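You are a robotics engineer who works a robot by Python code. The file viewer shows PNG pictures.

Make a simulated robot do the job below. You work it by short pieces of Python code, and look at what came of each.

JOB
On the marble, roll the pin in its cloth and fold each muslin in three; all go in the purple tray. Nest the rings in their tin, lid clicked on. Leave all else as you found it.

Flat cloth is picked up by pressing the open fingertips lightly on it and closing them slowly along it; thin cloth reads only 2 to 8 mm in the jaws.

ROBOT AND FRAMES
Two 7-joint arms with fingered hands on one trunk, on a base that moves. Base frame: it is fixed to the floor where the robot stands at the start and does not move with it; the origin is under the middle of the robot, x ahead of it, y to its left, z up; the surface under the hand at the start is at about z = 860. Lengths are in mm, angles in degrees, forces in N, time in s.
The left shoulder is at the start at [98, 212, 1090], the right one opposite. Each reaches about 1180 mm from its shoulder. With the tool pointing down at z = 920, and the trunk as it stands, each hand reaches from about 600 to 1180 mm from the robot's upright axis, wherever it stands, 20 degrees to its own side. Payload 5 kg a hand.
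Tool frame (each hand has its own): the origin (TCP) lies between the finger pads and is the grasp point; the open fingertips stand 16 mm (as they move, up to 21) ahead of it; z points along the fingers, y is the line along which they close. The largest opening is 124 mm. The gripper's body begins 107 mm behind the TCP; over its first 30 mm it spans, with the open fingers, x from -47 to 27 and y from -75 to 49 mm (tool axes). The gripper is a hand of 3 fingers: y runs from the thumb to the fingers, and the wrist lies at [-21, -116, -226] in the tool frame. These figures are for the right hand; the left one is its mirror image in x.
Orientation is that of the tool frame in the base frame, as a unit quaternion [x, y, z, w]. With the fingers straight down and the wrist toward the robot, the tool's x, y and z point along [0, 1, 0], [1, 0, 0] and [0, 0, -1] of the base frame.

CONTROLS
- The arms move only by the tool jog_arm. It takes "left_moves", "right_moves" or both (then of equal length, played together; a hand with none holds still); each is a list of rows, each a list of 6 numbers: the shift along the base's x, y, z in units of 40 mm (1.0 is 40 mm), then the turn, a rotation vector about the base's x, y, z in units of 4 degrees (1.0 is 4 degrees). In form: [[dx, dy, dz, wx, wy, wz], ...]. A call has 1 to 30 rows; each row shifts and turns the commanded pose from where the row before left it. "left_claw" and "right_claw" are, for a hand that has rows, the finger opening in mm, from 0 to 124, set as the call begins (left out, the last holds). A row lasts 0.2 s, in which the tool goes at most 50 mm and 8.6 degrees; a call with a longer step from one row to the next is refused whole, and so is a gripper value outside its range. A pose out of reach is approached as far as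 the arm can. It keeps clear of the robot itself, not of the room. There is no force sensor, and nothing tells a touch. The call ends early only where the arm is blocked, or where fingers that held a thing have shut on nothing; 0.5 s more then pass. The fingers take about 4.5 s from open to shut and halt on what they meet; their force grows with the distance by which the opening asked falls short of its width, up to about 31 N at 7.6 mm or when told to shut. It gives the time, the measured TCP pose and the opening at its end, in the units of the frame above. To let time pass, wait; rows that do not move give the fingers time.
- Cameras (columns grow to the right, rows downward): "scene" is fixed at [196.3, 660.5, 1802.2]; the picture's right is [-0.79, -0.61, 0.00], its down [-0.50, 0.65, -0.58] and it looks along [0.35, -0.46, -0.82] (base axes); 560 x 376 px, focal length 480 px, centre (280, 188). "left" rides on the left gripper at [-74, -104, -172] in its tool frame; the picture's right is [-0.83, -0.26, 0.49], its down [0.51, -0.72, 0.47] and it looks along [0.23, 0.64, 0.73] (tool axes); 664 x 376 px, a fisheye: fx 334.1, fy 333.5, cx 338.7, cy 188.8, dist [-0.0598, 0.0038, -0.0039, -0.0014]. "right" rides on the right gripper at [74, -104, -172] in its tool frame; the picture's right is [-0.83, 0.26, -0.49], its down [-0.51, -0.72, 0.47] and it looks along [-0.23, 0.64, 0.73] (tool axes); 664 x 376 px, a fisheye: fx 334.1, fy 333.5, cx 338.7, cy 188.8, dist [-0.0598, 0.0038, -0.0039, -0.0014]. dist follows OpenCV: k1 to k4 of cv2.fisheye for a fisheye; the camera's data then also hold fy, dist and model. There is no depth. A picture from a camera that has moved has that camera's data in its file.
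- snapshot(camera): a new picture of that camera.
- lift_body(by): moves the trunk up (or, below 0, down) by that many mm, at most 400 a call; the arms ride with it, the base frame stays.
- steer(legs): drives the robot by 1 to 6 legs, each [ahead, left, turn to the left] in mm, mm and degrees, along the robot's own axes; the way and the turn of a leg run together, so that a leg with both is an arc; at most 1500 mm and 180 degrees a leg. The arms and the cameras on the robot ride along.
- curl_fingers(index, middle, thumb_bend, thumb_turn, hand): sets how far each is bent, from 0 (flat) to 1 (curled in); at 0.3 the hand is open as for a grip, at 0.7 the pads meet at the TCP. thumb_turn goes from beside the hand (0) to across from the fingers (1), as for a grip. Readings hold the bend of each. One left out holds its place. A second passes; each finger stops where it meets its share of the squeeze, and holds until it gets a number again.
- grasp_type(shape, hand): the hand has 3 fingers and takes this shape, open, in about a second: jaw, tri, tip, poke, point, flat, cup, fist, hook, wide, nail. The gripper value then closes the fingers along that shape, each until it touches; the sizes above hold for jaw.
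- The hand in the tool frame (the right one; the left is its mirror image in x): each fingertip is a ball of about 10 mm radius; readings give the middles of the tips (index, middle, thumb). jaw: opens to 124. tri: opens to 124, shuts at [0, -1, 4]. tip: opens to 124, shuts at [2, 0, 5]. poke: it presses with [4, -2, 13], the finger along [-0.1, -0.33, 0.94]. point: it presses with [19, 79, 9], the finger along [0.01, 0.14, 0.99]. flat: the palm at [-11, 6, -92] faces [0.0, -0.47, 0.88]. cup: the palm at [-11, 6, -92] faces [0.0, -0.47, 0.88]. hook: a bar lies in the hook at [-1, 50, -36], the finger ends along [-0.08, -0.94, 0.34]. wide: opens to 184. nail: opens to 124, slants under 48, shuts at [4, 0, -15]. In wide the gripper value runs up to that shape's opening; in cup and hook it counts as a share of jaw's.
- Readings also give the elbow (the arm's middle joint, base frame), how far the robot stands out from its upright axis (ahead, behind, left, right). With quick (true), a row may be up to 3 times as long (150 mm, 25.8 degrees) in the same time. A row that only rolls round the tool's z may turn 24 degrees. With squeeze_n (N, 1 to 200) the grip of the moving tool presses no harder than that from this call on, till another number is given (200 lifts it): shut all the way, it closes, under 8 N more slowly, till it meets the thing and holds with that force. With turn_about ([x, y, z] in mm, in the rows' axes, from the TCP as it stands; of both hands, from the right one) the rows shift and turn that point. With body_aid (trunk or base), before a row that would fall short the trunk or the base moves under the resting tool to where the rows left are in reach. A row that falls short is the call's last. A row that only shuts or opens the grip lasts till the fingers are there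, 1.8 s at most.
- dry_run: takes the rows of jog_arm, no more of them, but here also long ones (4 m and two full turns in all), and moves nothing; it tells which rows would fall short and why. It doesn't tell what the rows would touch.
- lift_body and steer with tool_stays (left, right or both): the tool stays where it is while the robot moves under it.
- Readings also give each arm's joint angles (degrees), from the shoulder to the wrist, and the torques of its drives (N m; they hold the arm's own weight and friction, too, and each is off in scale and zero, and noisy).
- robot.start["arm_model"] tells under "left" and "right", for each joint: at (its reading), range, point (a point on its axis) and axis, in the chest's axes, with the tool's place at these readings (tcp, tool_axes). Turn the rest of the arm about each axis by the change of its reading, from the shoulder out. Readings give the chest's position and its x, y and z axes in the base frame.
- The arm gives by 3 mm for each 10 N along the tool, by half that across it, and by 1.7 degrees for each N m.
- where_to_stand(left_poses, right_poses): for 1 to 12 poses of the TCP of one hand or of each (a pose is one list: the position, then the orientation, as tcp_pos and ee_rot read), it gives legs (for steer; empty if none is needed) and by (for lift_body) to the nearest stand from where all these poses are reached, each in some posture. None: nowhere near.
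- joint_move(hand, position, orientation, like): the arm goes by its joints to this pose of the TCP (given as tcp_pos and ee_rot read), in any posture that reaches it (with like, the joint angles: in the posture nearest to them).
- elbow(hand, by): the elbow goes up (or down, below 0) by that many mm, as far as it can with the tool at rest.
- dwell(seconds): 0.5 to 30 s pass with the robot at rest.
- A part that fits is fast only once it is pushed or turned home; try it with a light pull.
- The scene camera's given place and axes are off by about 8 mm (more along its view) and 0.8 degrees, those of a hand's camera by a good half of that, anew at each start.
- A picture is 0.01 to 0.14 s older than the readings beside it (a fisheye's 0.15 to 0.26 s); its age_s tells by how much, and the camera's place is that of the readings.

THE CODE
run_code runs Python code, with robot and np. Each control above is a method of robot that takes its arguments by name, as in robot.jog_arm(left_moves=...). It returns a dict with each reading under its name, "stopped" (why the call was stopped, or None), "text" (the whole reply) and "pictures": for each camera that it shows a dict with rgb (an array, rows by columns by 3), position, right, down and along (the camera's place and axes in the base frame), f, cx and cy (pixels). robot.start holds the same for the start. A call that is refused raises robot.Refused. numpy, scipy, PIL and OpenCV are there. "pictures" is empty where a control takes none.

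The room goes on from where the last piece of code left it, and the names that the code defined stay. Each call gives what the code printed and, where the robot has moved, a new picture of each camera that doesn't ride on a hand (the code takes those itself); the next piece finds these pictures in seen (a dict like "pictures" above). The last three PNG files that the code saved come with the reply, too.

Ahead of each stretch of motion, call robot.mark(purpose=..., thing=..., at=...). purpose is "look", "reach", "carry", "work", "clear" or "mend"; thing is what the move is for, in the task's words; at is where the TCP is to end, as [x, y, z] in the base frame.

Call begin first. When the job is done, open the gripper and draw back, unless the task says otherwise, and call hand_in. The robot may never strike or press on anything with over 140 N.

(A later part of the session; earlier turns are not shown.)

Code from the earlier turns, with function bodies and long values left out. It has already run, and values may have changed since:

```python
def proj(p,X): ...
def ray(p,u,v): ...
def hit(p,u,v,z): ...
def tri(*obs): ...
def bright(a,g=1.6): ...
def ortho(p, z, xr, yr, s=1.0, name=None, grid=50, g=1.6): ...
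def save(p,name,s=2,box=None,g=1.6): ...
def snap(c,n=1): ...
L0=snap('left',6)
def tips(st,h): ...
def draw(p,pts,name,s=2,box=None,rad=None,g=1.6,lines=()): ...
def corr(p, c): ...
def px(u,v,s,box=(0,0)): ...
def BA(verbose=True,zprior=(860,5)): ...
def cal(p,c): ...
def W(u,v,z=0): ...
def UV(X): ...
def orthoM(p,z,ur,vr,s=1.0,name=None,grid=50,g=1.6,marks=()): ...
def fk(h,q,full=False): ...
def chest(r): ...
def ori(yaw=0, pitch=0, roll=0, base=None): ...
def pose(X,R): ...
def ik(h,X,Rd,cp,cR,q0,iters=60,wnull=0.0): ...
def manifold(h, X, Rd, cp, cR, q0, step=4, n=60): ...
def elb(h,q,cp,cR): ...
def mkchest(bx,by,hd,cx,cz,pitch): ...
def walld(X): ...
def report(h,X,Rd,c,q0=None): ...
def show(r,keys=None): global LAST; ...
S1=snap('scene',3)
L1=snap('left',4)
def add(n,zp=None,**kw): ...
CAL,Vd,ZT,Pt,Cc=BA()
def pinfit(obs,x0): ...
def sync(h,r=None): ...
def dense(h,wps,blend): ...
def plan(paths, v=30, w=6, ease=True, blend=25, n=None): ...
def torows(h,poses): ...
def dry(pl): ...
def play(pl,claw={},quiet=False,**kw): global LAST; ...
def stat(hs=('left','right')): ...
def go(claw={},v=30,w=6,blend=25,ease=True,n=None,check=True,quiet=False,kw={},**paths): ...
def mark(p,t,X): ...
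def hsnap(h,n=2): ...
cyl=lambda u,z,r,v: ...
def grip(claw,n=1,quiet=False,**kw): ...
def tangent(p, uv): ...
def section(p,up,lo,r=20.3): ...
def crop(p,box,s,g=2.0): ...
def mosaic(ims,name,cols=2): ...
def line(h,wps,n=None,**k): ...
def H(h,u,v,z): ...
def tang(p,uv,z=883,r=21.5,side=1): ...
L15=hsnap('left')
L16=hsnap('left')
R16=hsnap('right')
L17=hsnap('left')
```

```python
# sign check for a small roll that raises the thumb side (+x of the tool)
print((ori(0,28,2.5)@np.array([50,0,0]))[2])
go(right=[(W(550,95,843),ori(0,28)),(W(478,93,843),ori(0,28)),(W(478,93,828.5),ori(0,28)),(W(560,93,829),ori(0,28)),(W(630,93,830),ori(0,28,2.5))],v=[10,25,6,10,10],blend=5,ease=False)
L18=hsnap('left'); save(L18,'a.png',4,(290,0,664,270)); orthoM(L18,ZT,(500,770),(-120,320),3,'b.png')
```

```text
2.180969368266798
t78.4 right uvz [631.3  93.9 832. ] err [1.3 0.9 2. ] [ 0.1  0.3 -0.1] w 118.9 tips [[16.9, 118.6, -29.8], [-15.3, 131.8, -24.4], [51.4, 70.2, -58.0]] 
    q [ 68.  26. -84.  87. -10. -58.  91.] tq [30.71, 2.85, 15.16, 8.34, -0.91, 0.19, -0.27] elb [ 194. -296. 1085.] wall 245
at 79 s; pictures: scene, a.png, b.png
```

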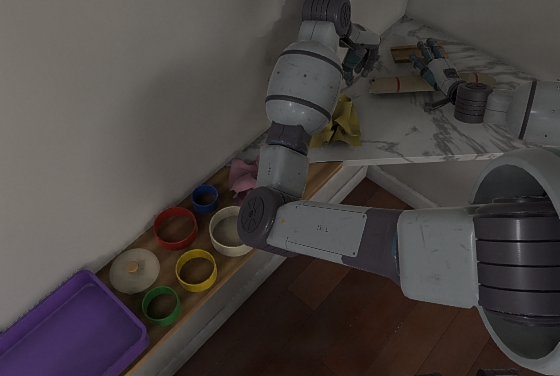

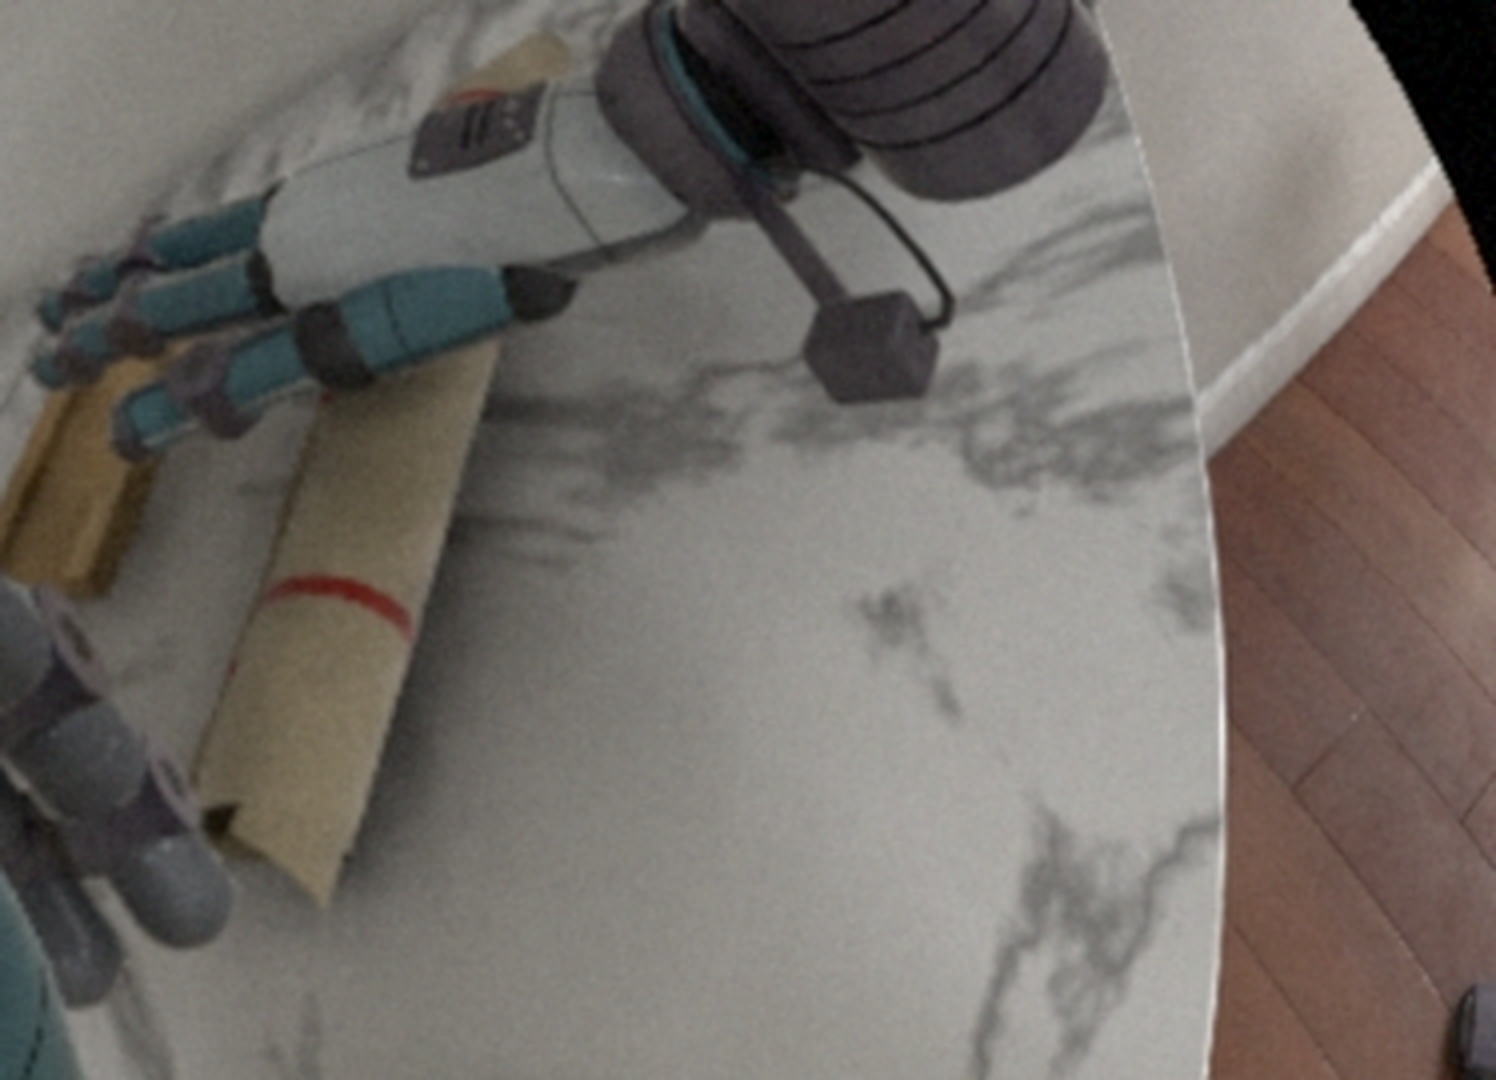

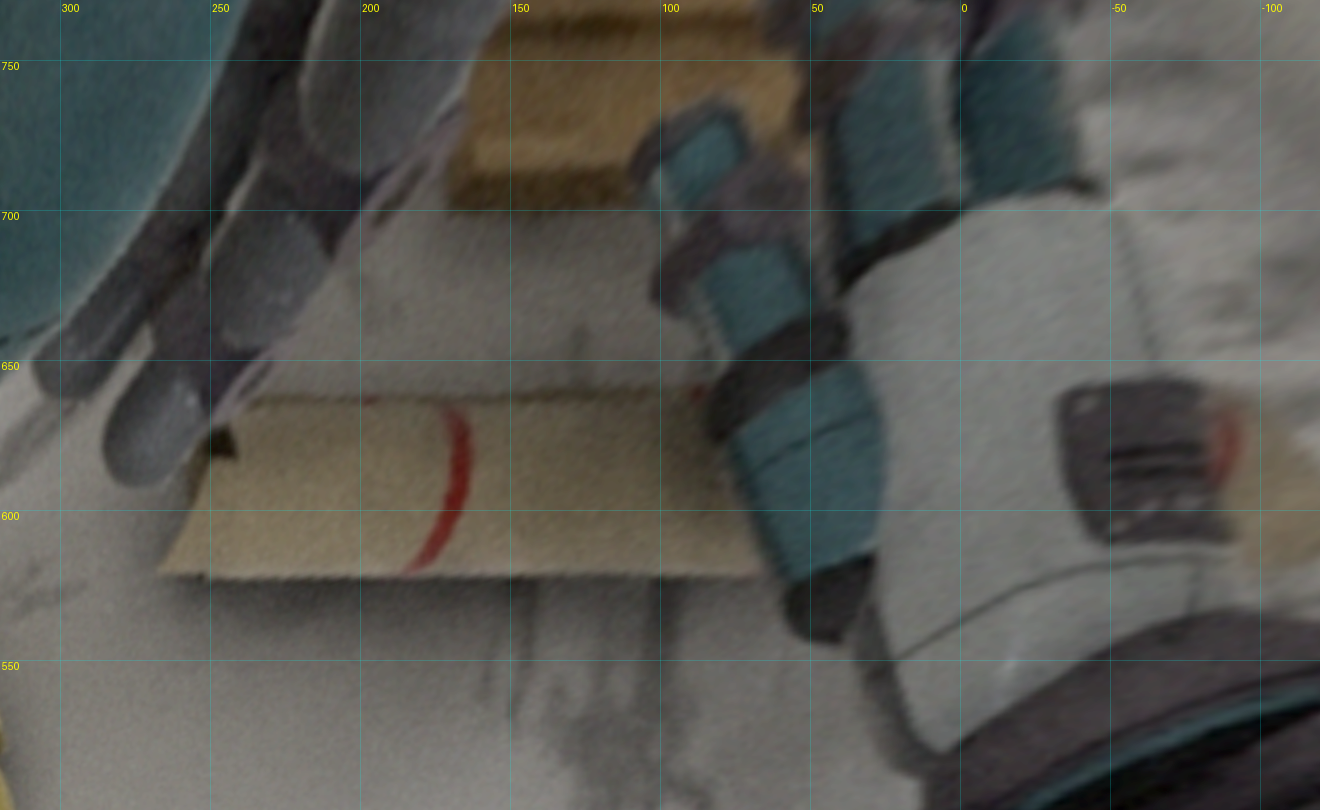

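```python
go(right=[(W(630,93,846),ori(0,28,2.5)),(W(520,93,846),ori(0,28))],v=[10,25],blend=5,ease=False)
L19=hsnap('left'); save(L19,'a.png',4,(290,0,664,270)); orthoM(L19,ZT,(500,770),(-120,320),3,'b.png')
R19=hsnap('right'); save(R19,'c.png',2.4)
```

```text
t80.4 right uvz [520.8  93.7 845.7] err [ 0.8  0.7 -0.3] [0.  0.1 0. ] w 118.9 tips [[16.9, 118.6, -29.8], [-15.3, 131.8, -24.4], [51.4, 70.2, -58.0]] 
    q [ 65.  32. -86. 104. -13. -72.  91.] tq [29.3, 4.06, 17.19, 9.56, -1.84, 0.2, 0.01] elb [ 164. -337. 1075.] wall 238
at 80 s; pictures: scene, a.png, b.png, c.png
```

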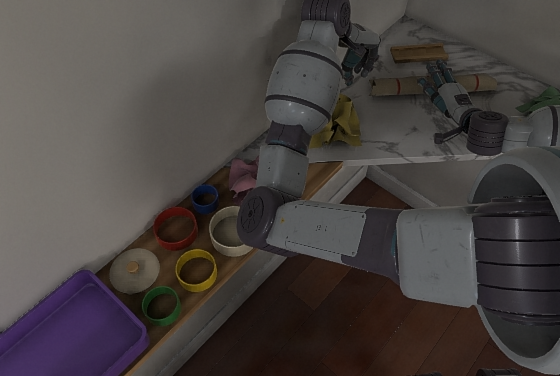

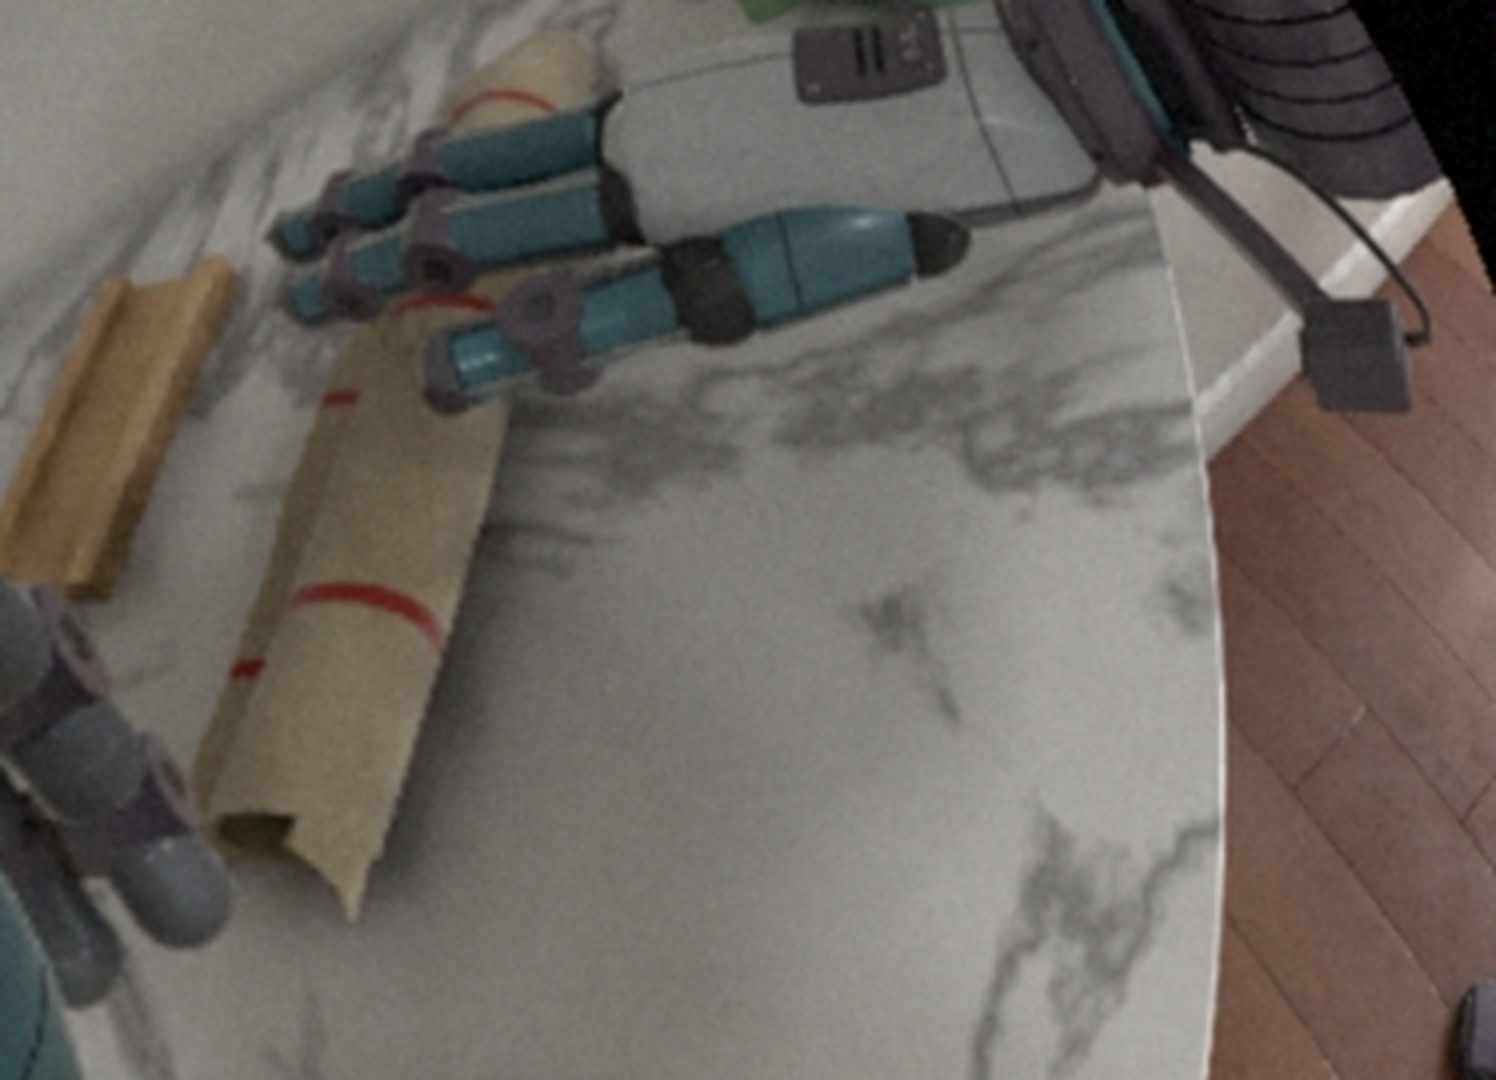

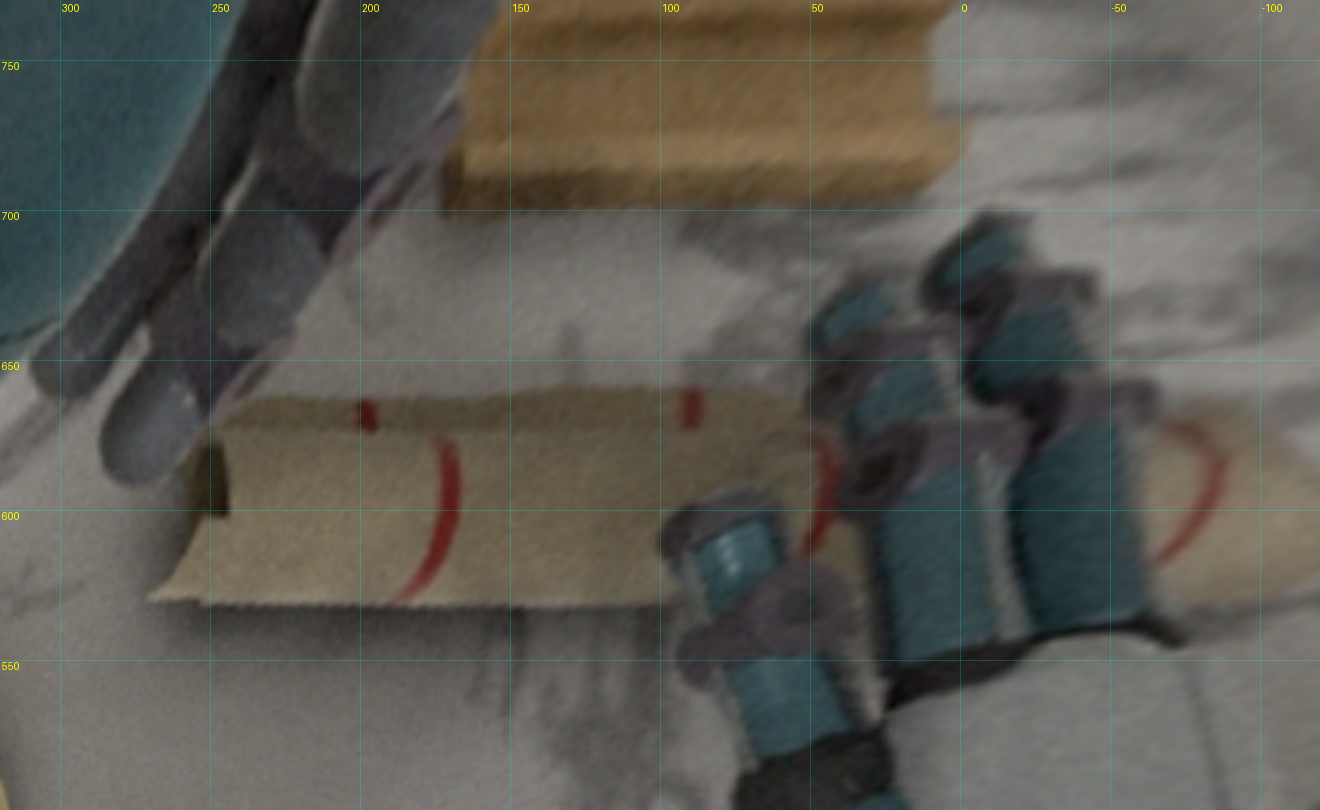

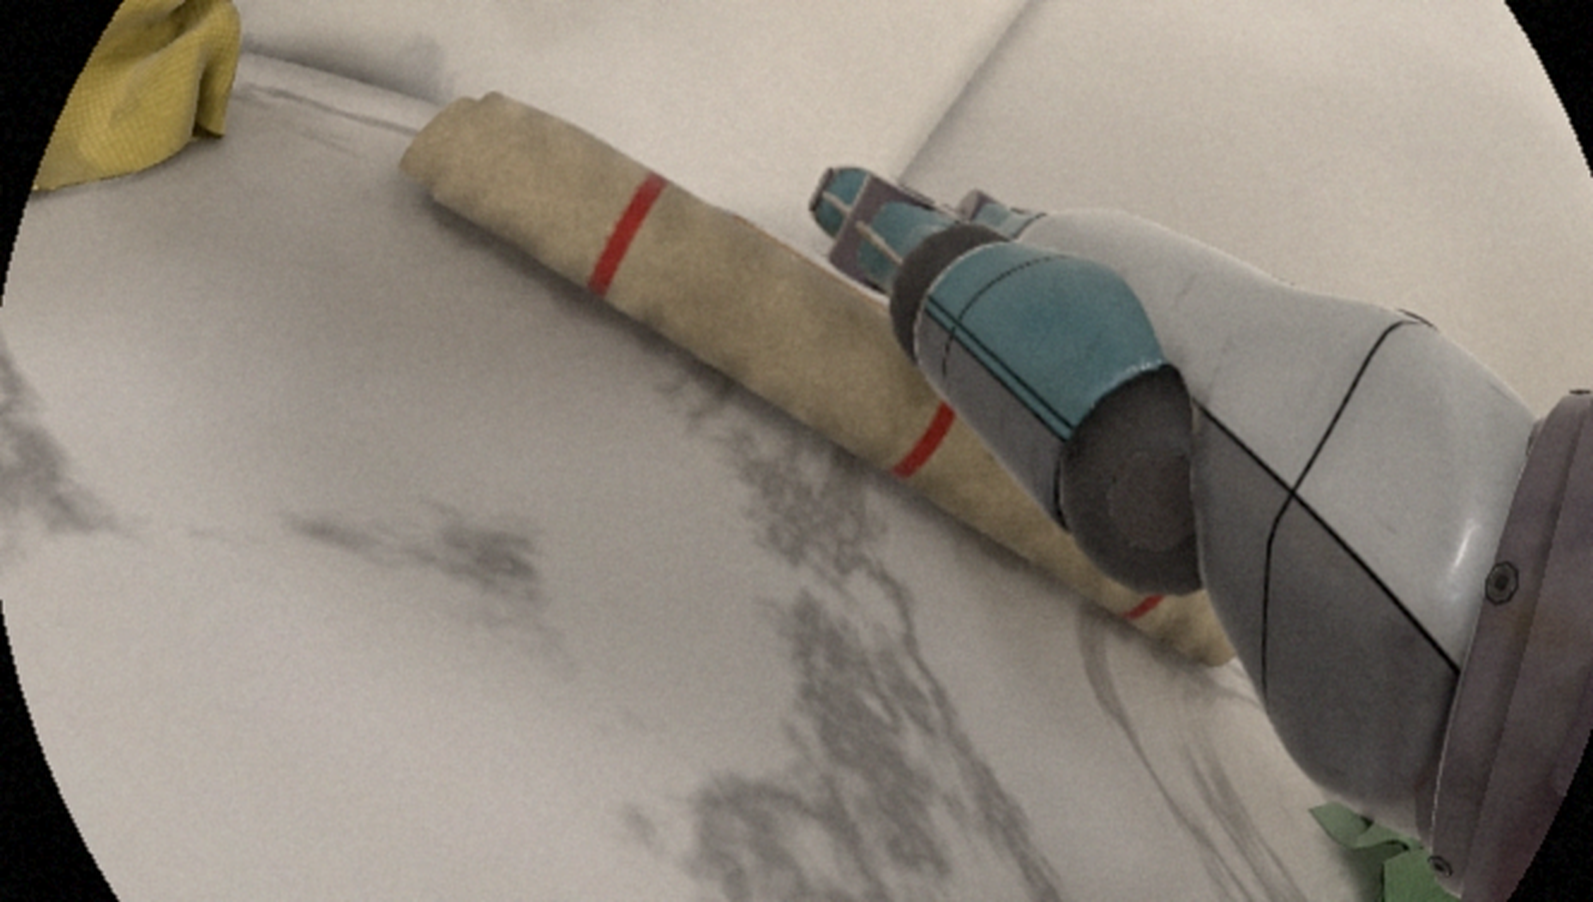

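```python
go(right=[(W(510,93,840),ori(0,28)),(W(510,93,829),ori(0,28)),(W(580,93,829),ori(0,28)),(W(645,93,830),ori(0,28,2.5))],v=[10,5,10,10],blend=5,ease=False)
L20=hsnap('left'); save(L20,'a.png',4,(290,0,664,270)); orthoM(L20,ZT,(500,770),(-120,320),3,'b.png')
R20=hsnap('right'); save(R20,'c.png',2.4)
```

```text
t84.2 right uvz [645.9  93.8 831.4] err [0.9 0.8 1.4] [0.2 0.1 0. ] w 118.9 tips [[16.9, 118.6, -29.8], [-15.3, 131.8, -24.4], [51.9, 68.8, -58.6]] 
    q [ 68.  26. -83.  84.  -9. -57.  91.] tq [32.17, 2.88, 15.91, 8.12, -1.22, -0.18, -0.1] elb [ 198. -290. 1085.] wall 247
at 84 s; pictures: scene, a.png, b.png, c.png
```

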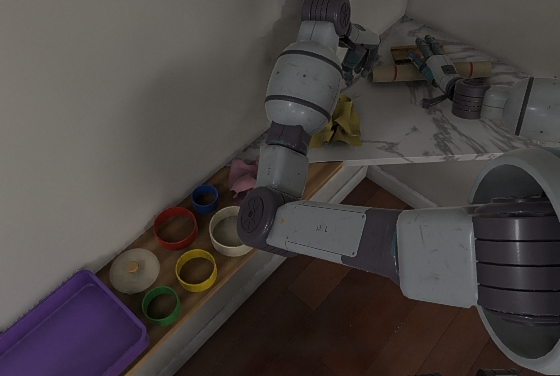

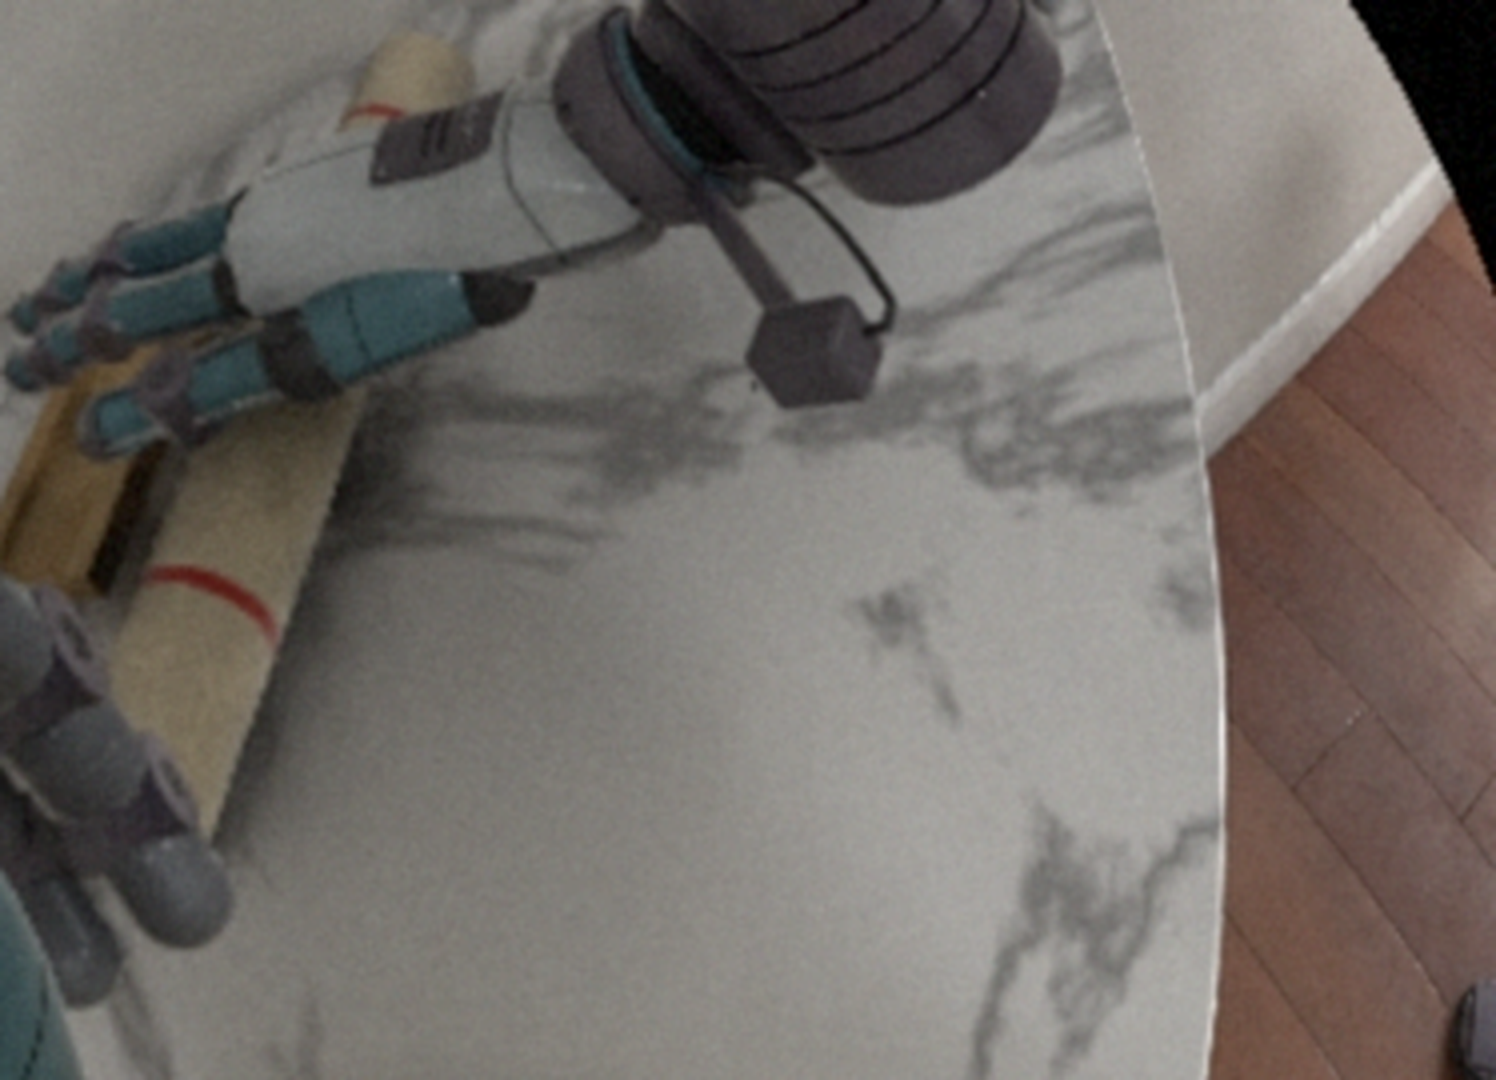

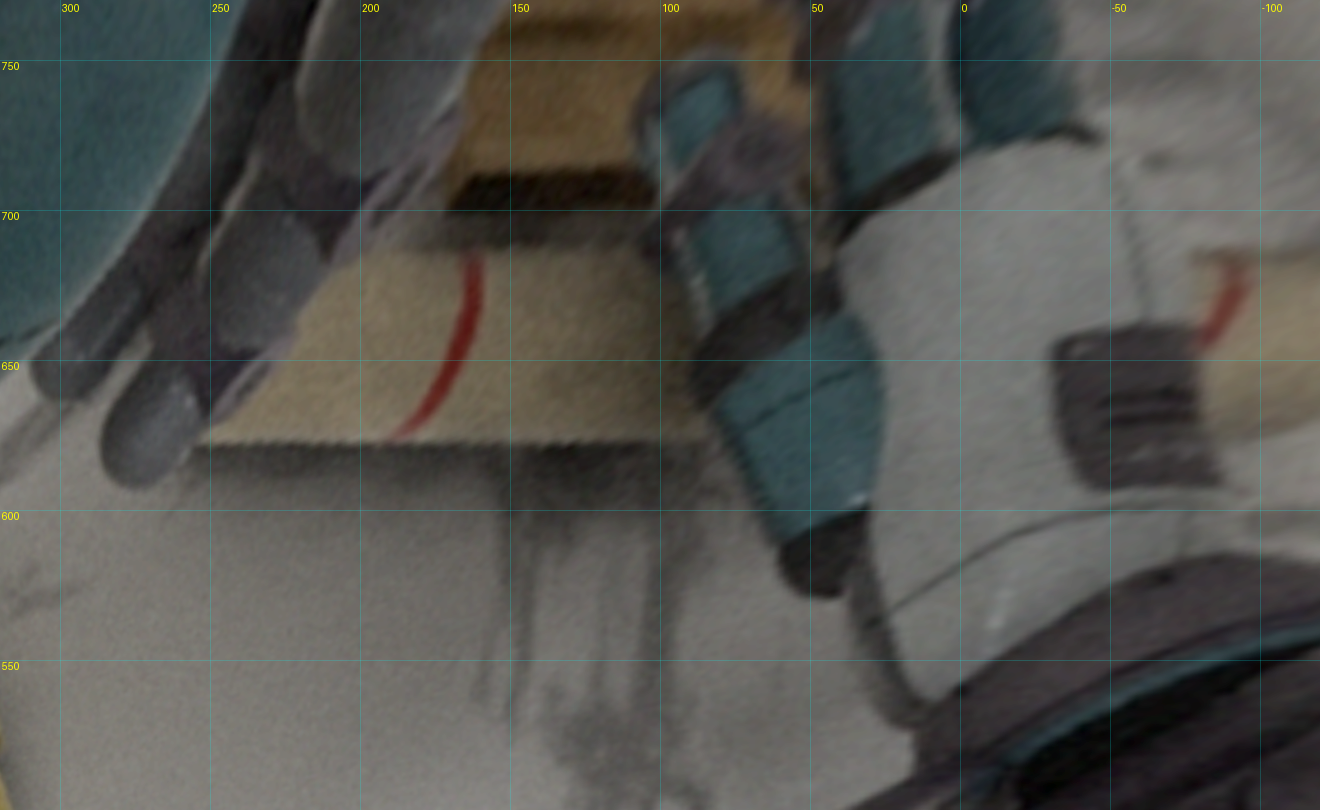

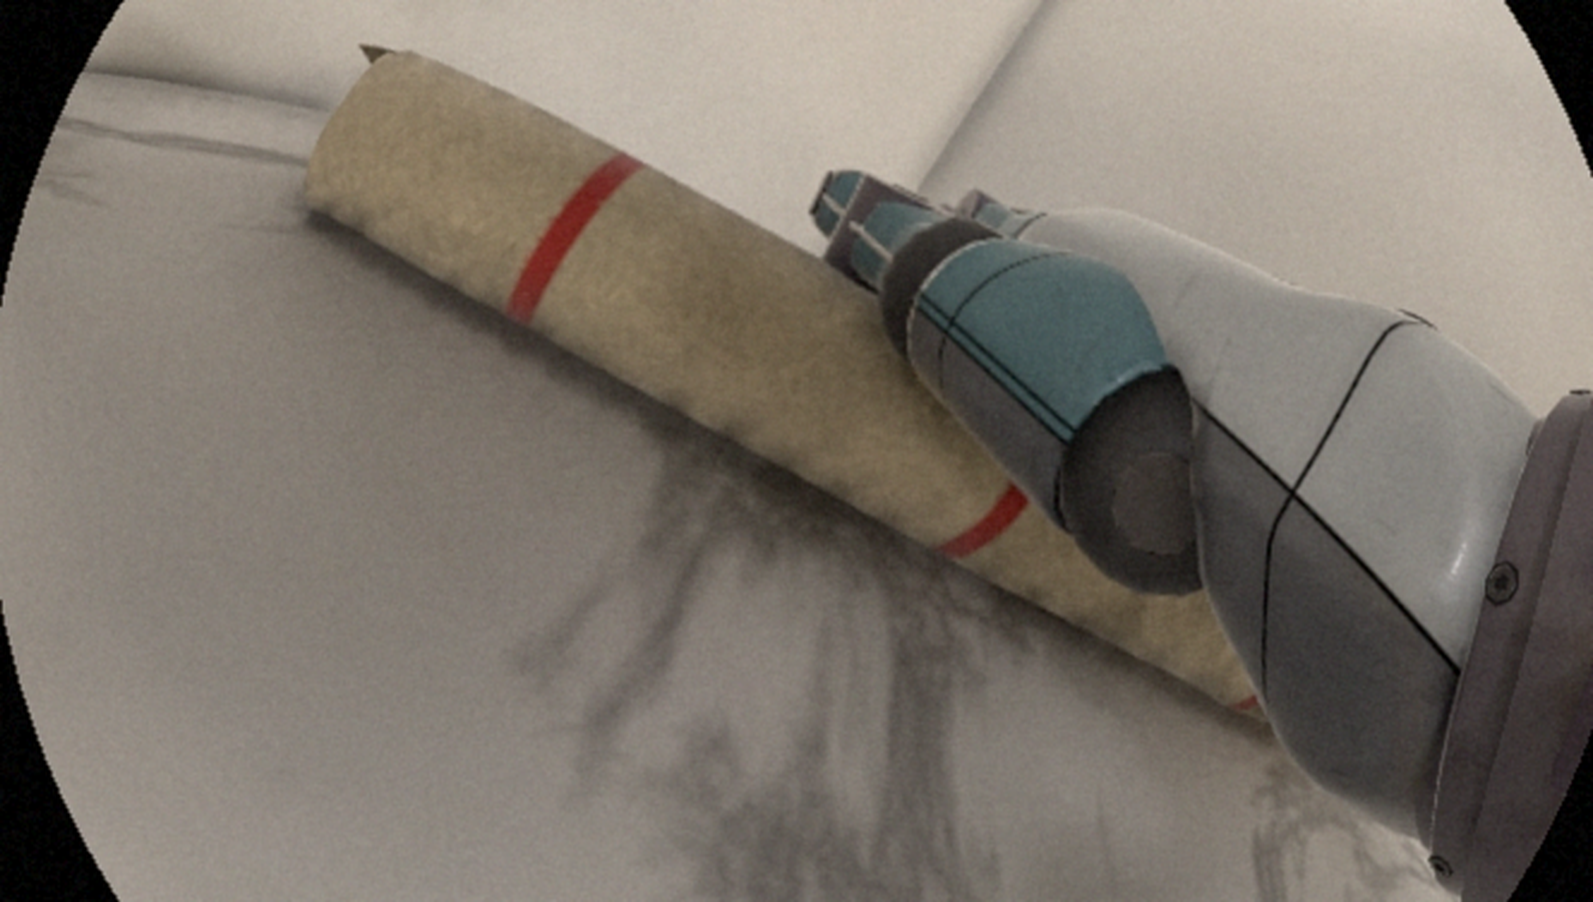

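```python
L1c=corr(L1,CAL['left']+Vd['L1']); L0c=corr(L0,CAL['left']+Vd['L0']); S1c=cal(S1,'scene')
for nm,a,b in [('rimFR',(255,809),(779,203)),('floorFR',(272,851),(792,262)),('rimNR',(441,1003),(858,425))]:
    print(nm,*tri((S1c,*px(*a,3)),(L1c,*px(*b,2.4))))
print('left-near corner',tri((L0c,*px(328,817,2.4)),(L1c,*px(411,697,2.4))), 'bottom',hit(L0c,*px(355,826,2.4),ZT).round(),hit(L1c,*px(437,711,2.4),ZT).round())
print('shelf end',hit(L0c,*px(355,833,2.4),ZT).round(),hit(L1c,*px(421,724,2.4),ZT).round())
ortho(S1c,905,(500,850),(520,1050),3,'a.png'); ortho(L1c,905,(500,850),(520,1050),3,'b.png'); ortho(L0c,905,(500,850),(520,1050),3,'c.png')
```

```text
rimFR [761.4 579.9 914.1] [0.2 0.2]
floorFR [745.6 592.8 882.3] [3.4 3.4]
rimNR [566.  593.7 914.9] [1.3 1.3]
left-near corner (array([580.7, 944.2, 914. ]), array([3.9, 3.9])) bottom [ 601. 1000.  862.] [597. 980. 862.]
shelf end [ 595. 1000.  862.] [ 594. 1003.  862.]
at 84 s; pictures: a.png, b.png, c.png
```

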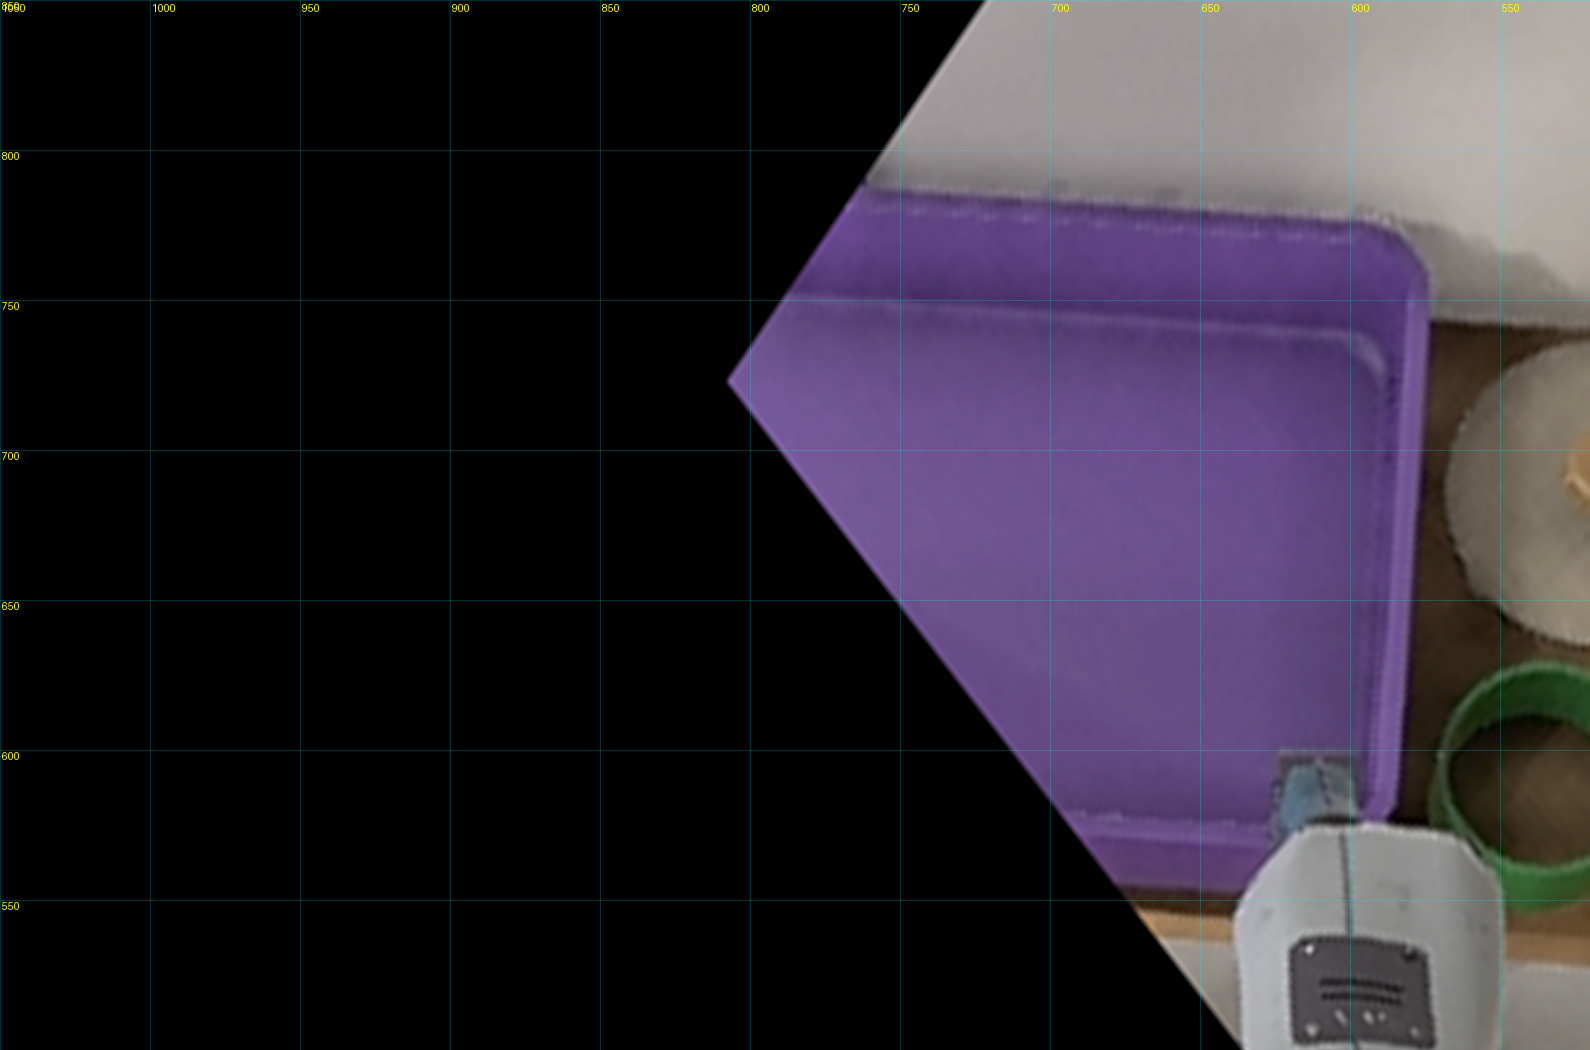

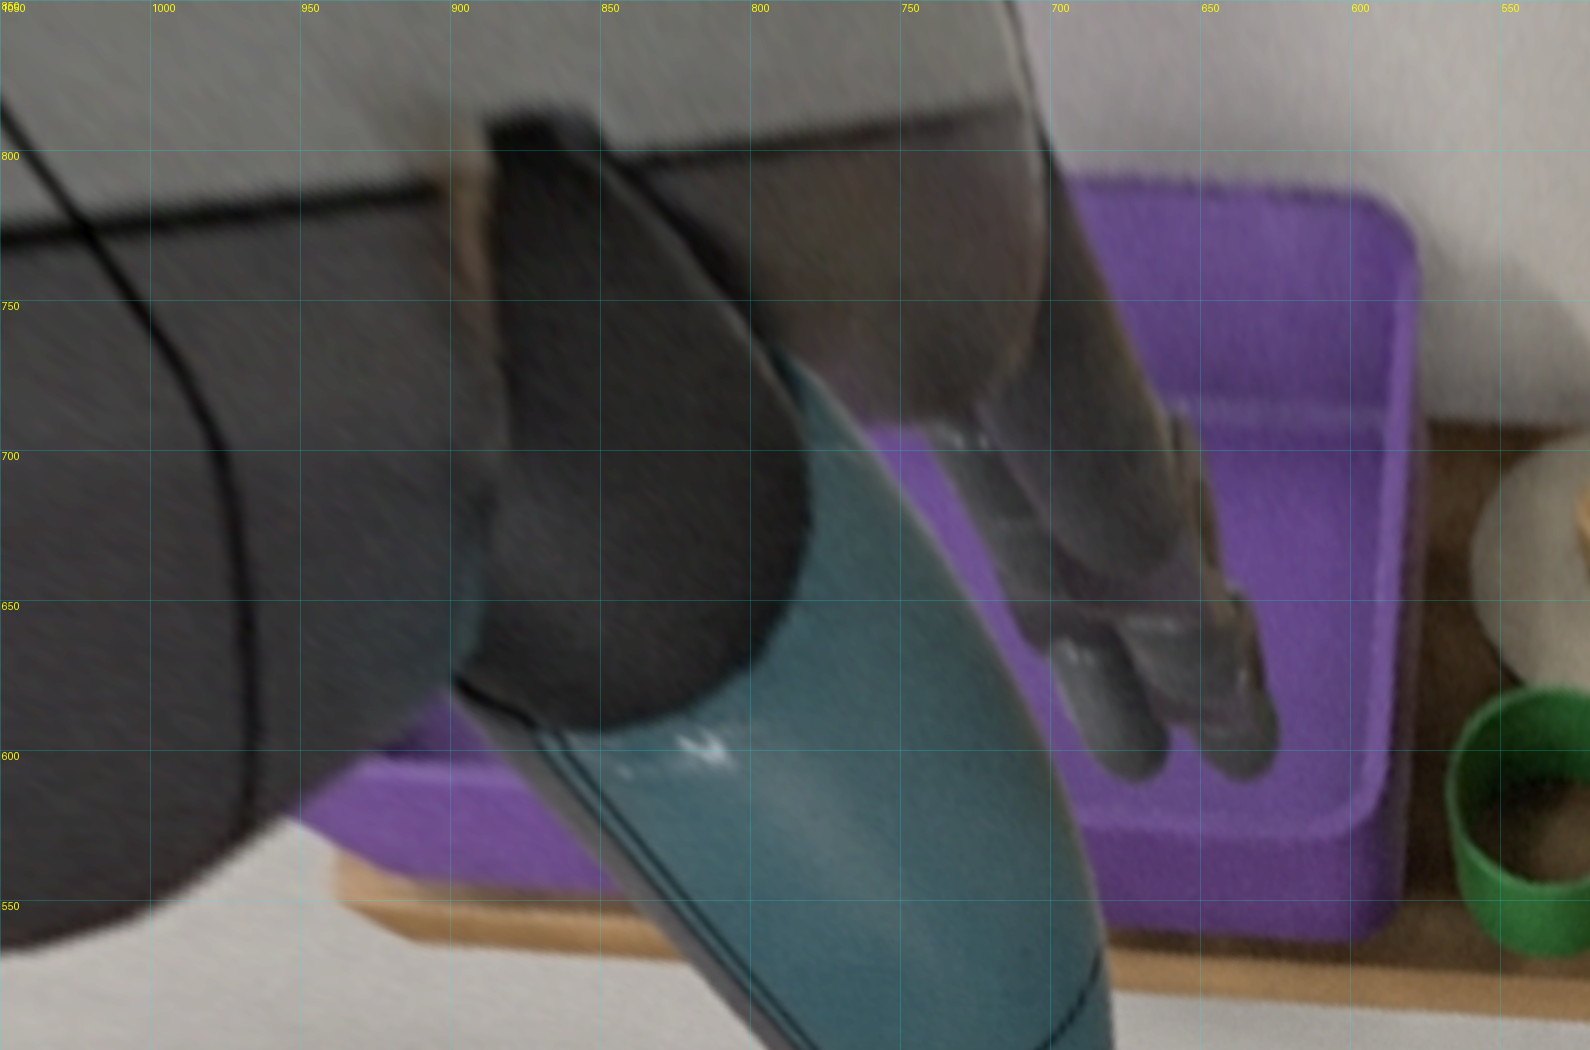

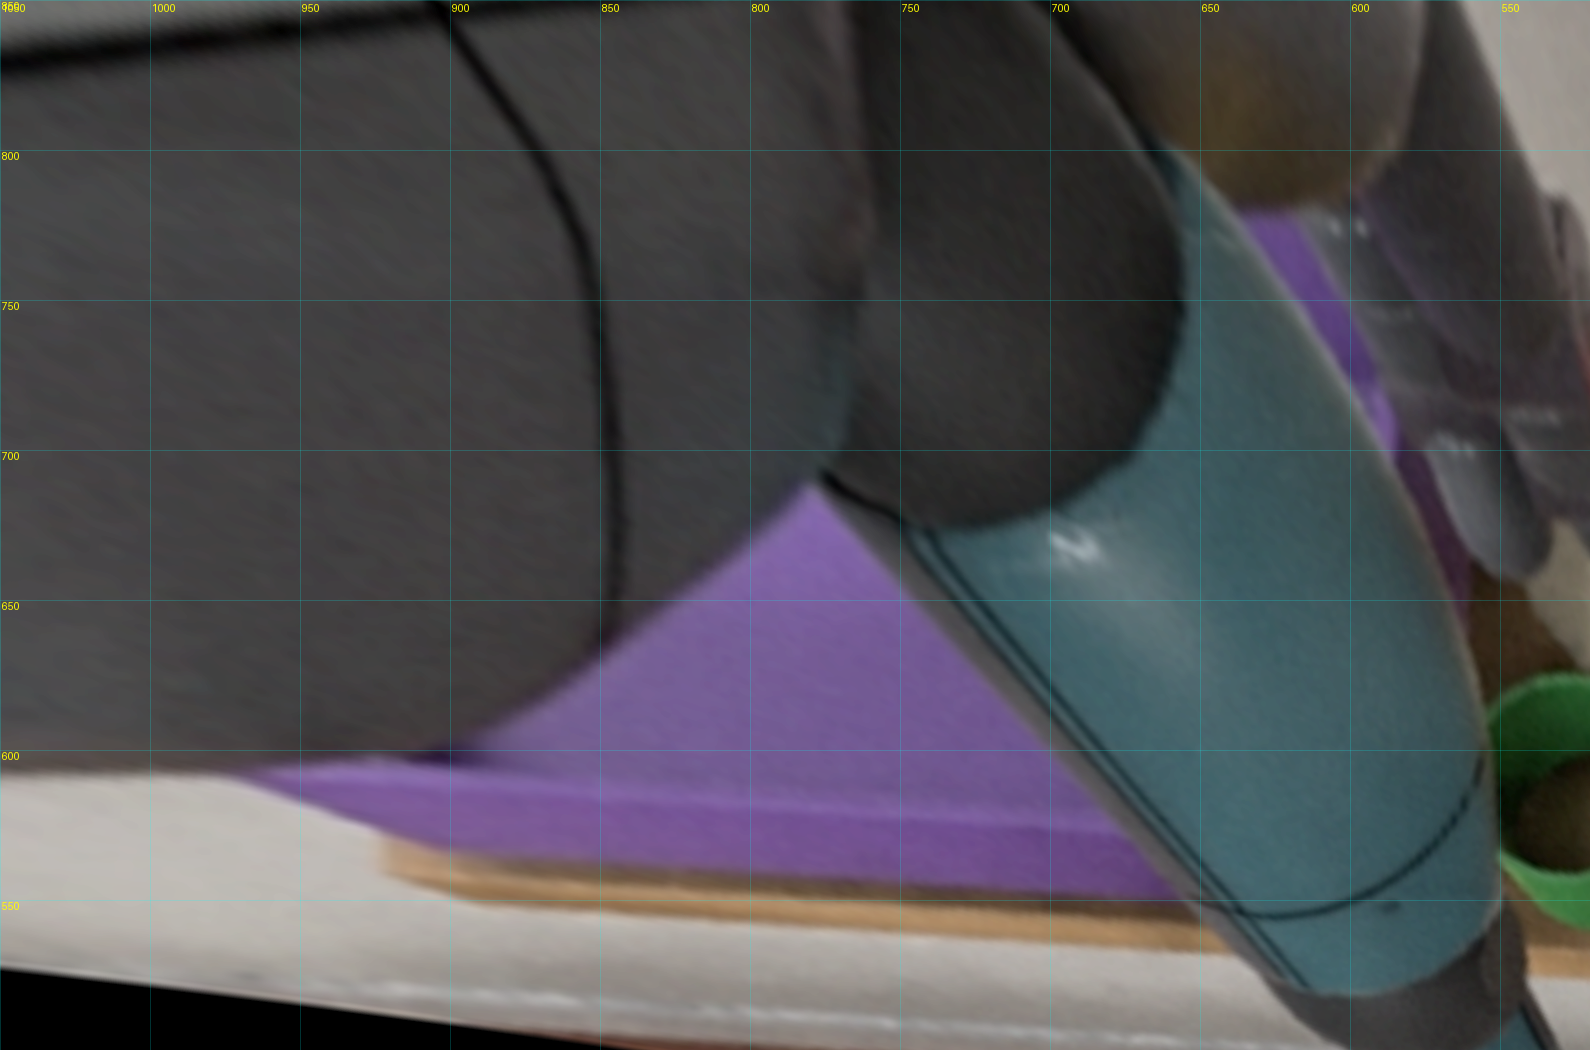

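```python
go(right=[(W(668,93,830.5),ori(0,28,2.5))],v=8,ease=False,quiet=True)
mark('clear','pin in its cloth',W(440,-120,990))
go(right=[(W(668,93,860),ori(0,28,2.5)),(W(560,0,950),ori(0,15)),(W(440,-120,990),ori(10,0))],v=[12,30,30])
r=robot.grasp_type(shape='jaw',hand='right'); LAST=r
L21=hsnap('left'); R21=hsnap('right'); S21=cal(snap('scene',2),'scene')
save(L21,'a.png',2.4); save(R21,'b.png',2.4); save(S21,'c.png',7,(340,10,560,170),g=2)
```

```text
t88.8 right uvz [ 440.6 -119.   989.8] err [ 0.6  1.  -0.2] [ 0.1 -0.4 -0.2] w 118.9 tips [[16.9, 118.6, -29.8], [-15.3, 131.8, -24.4], [51.2, 69.3, -57.8]] 
    q [ 83.  62. -82. 122.  44. -63.  58.] tq [26.17, 7.93, 19.05, 4.69, -1.06, 0.89, 0.07] elb [  74. -520. 1255.] wall 172
at 90 s; pictures: scene, a.png, b.png, c.png
```

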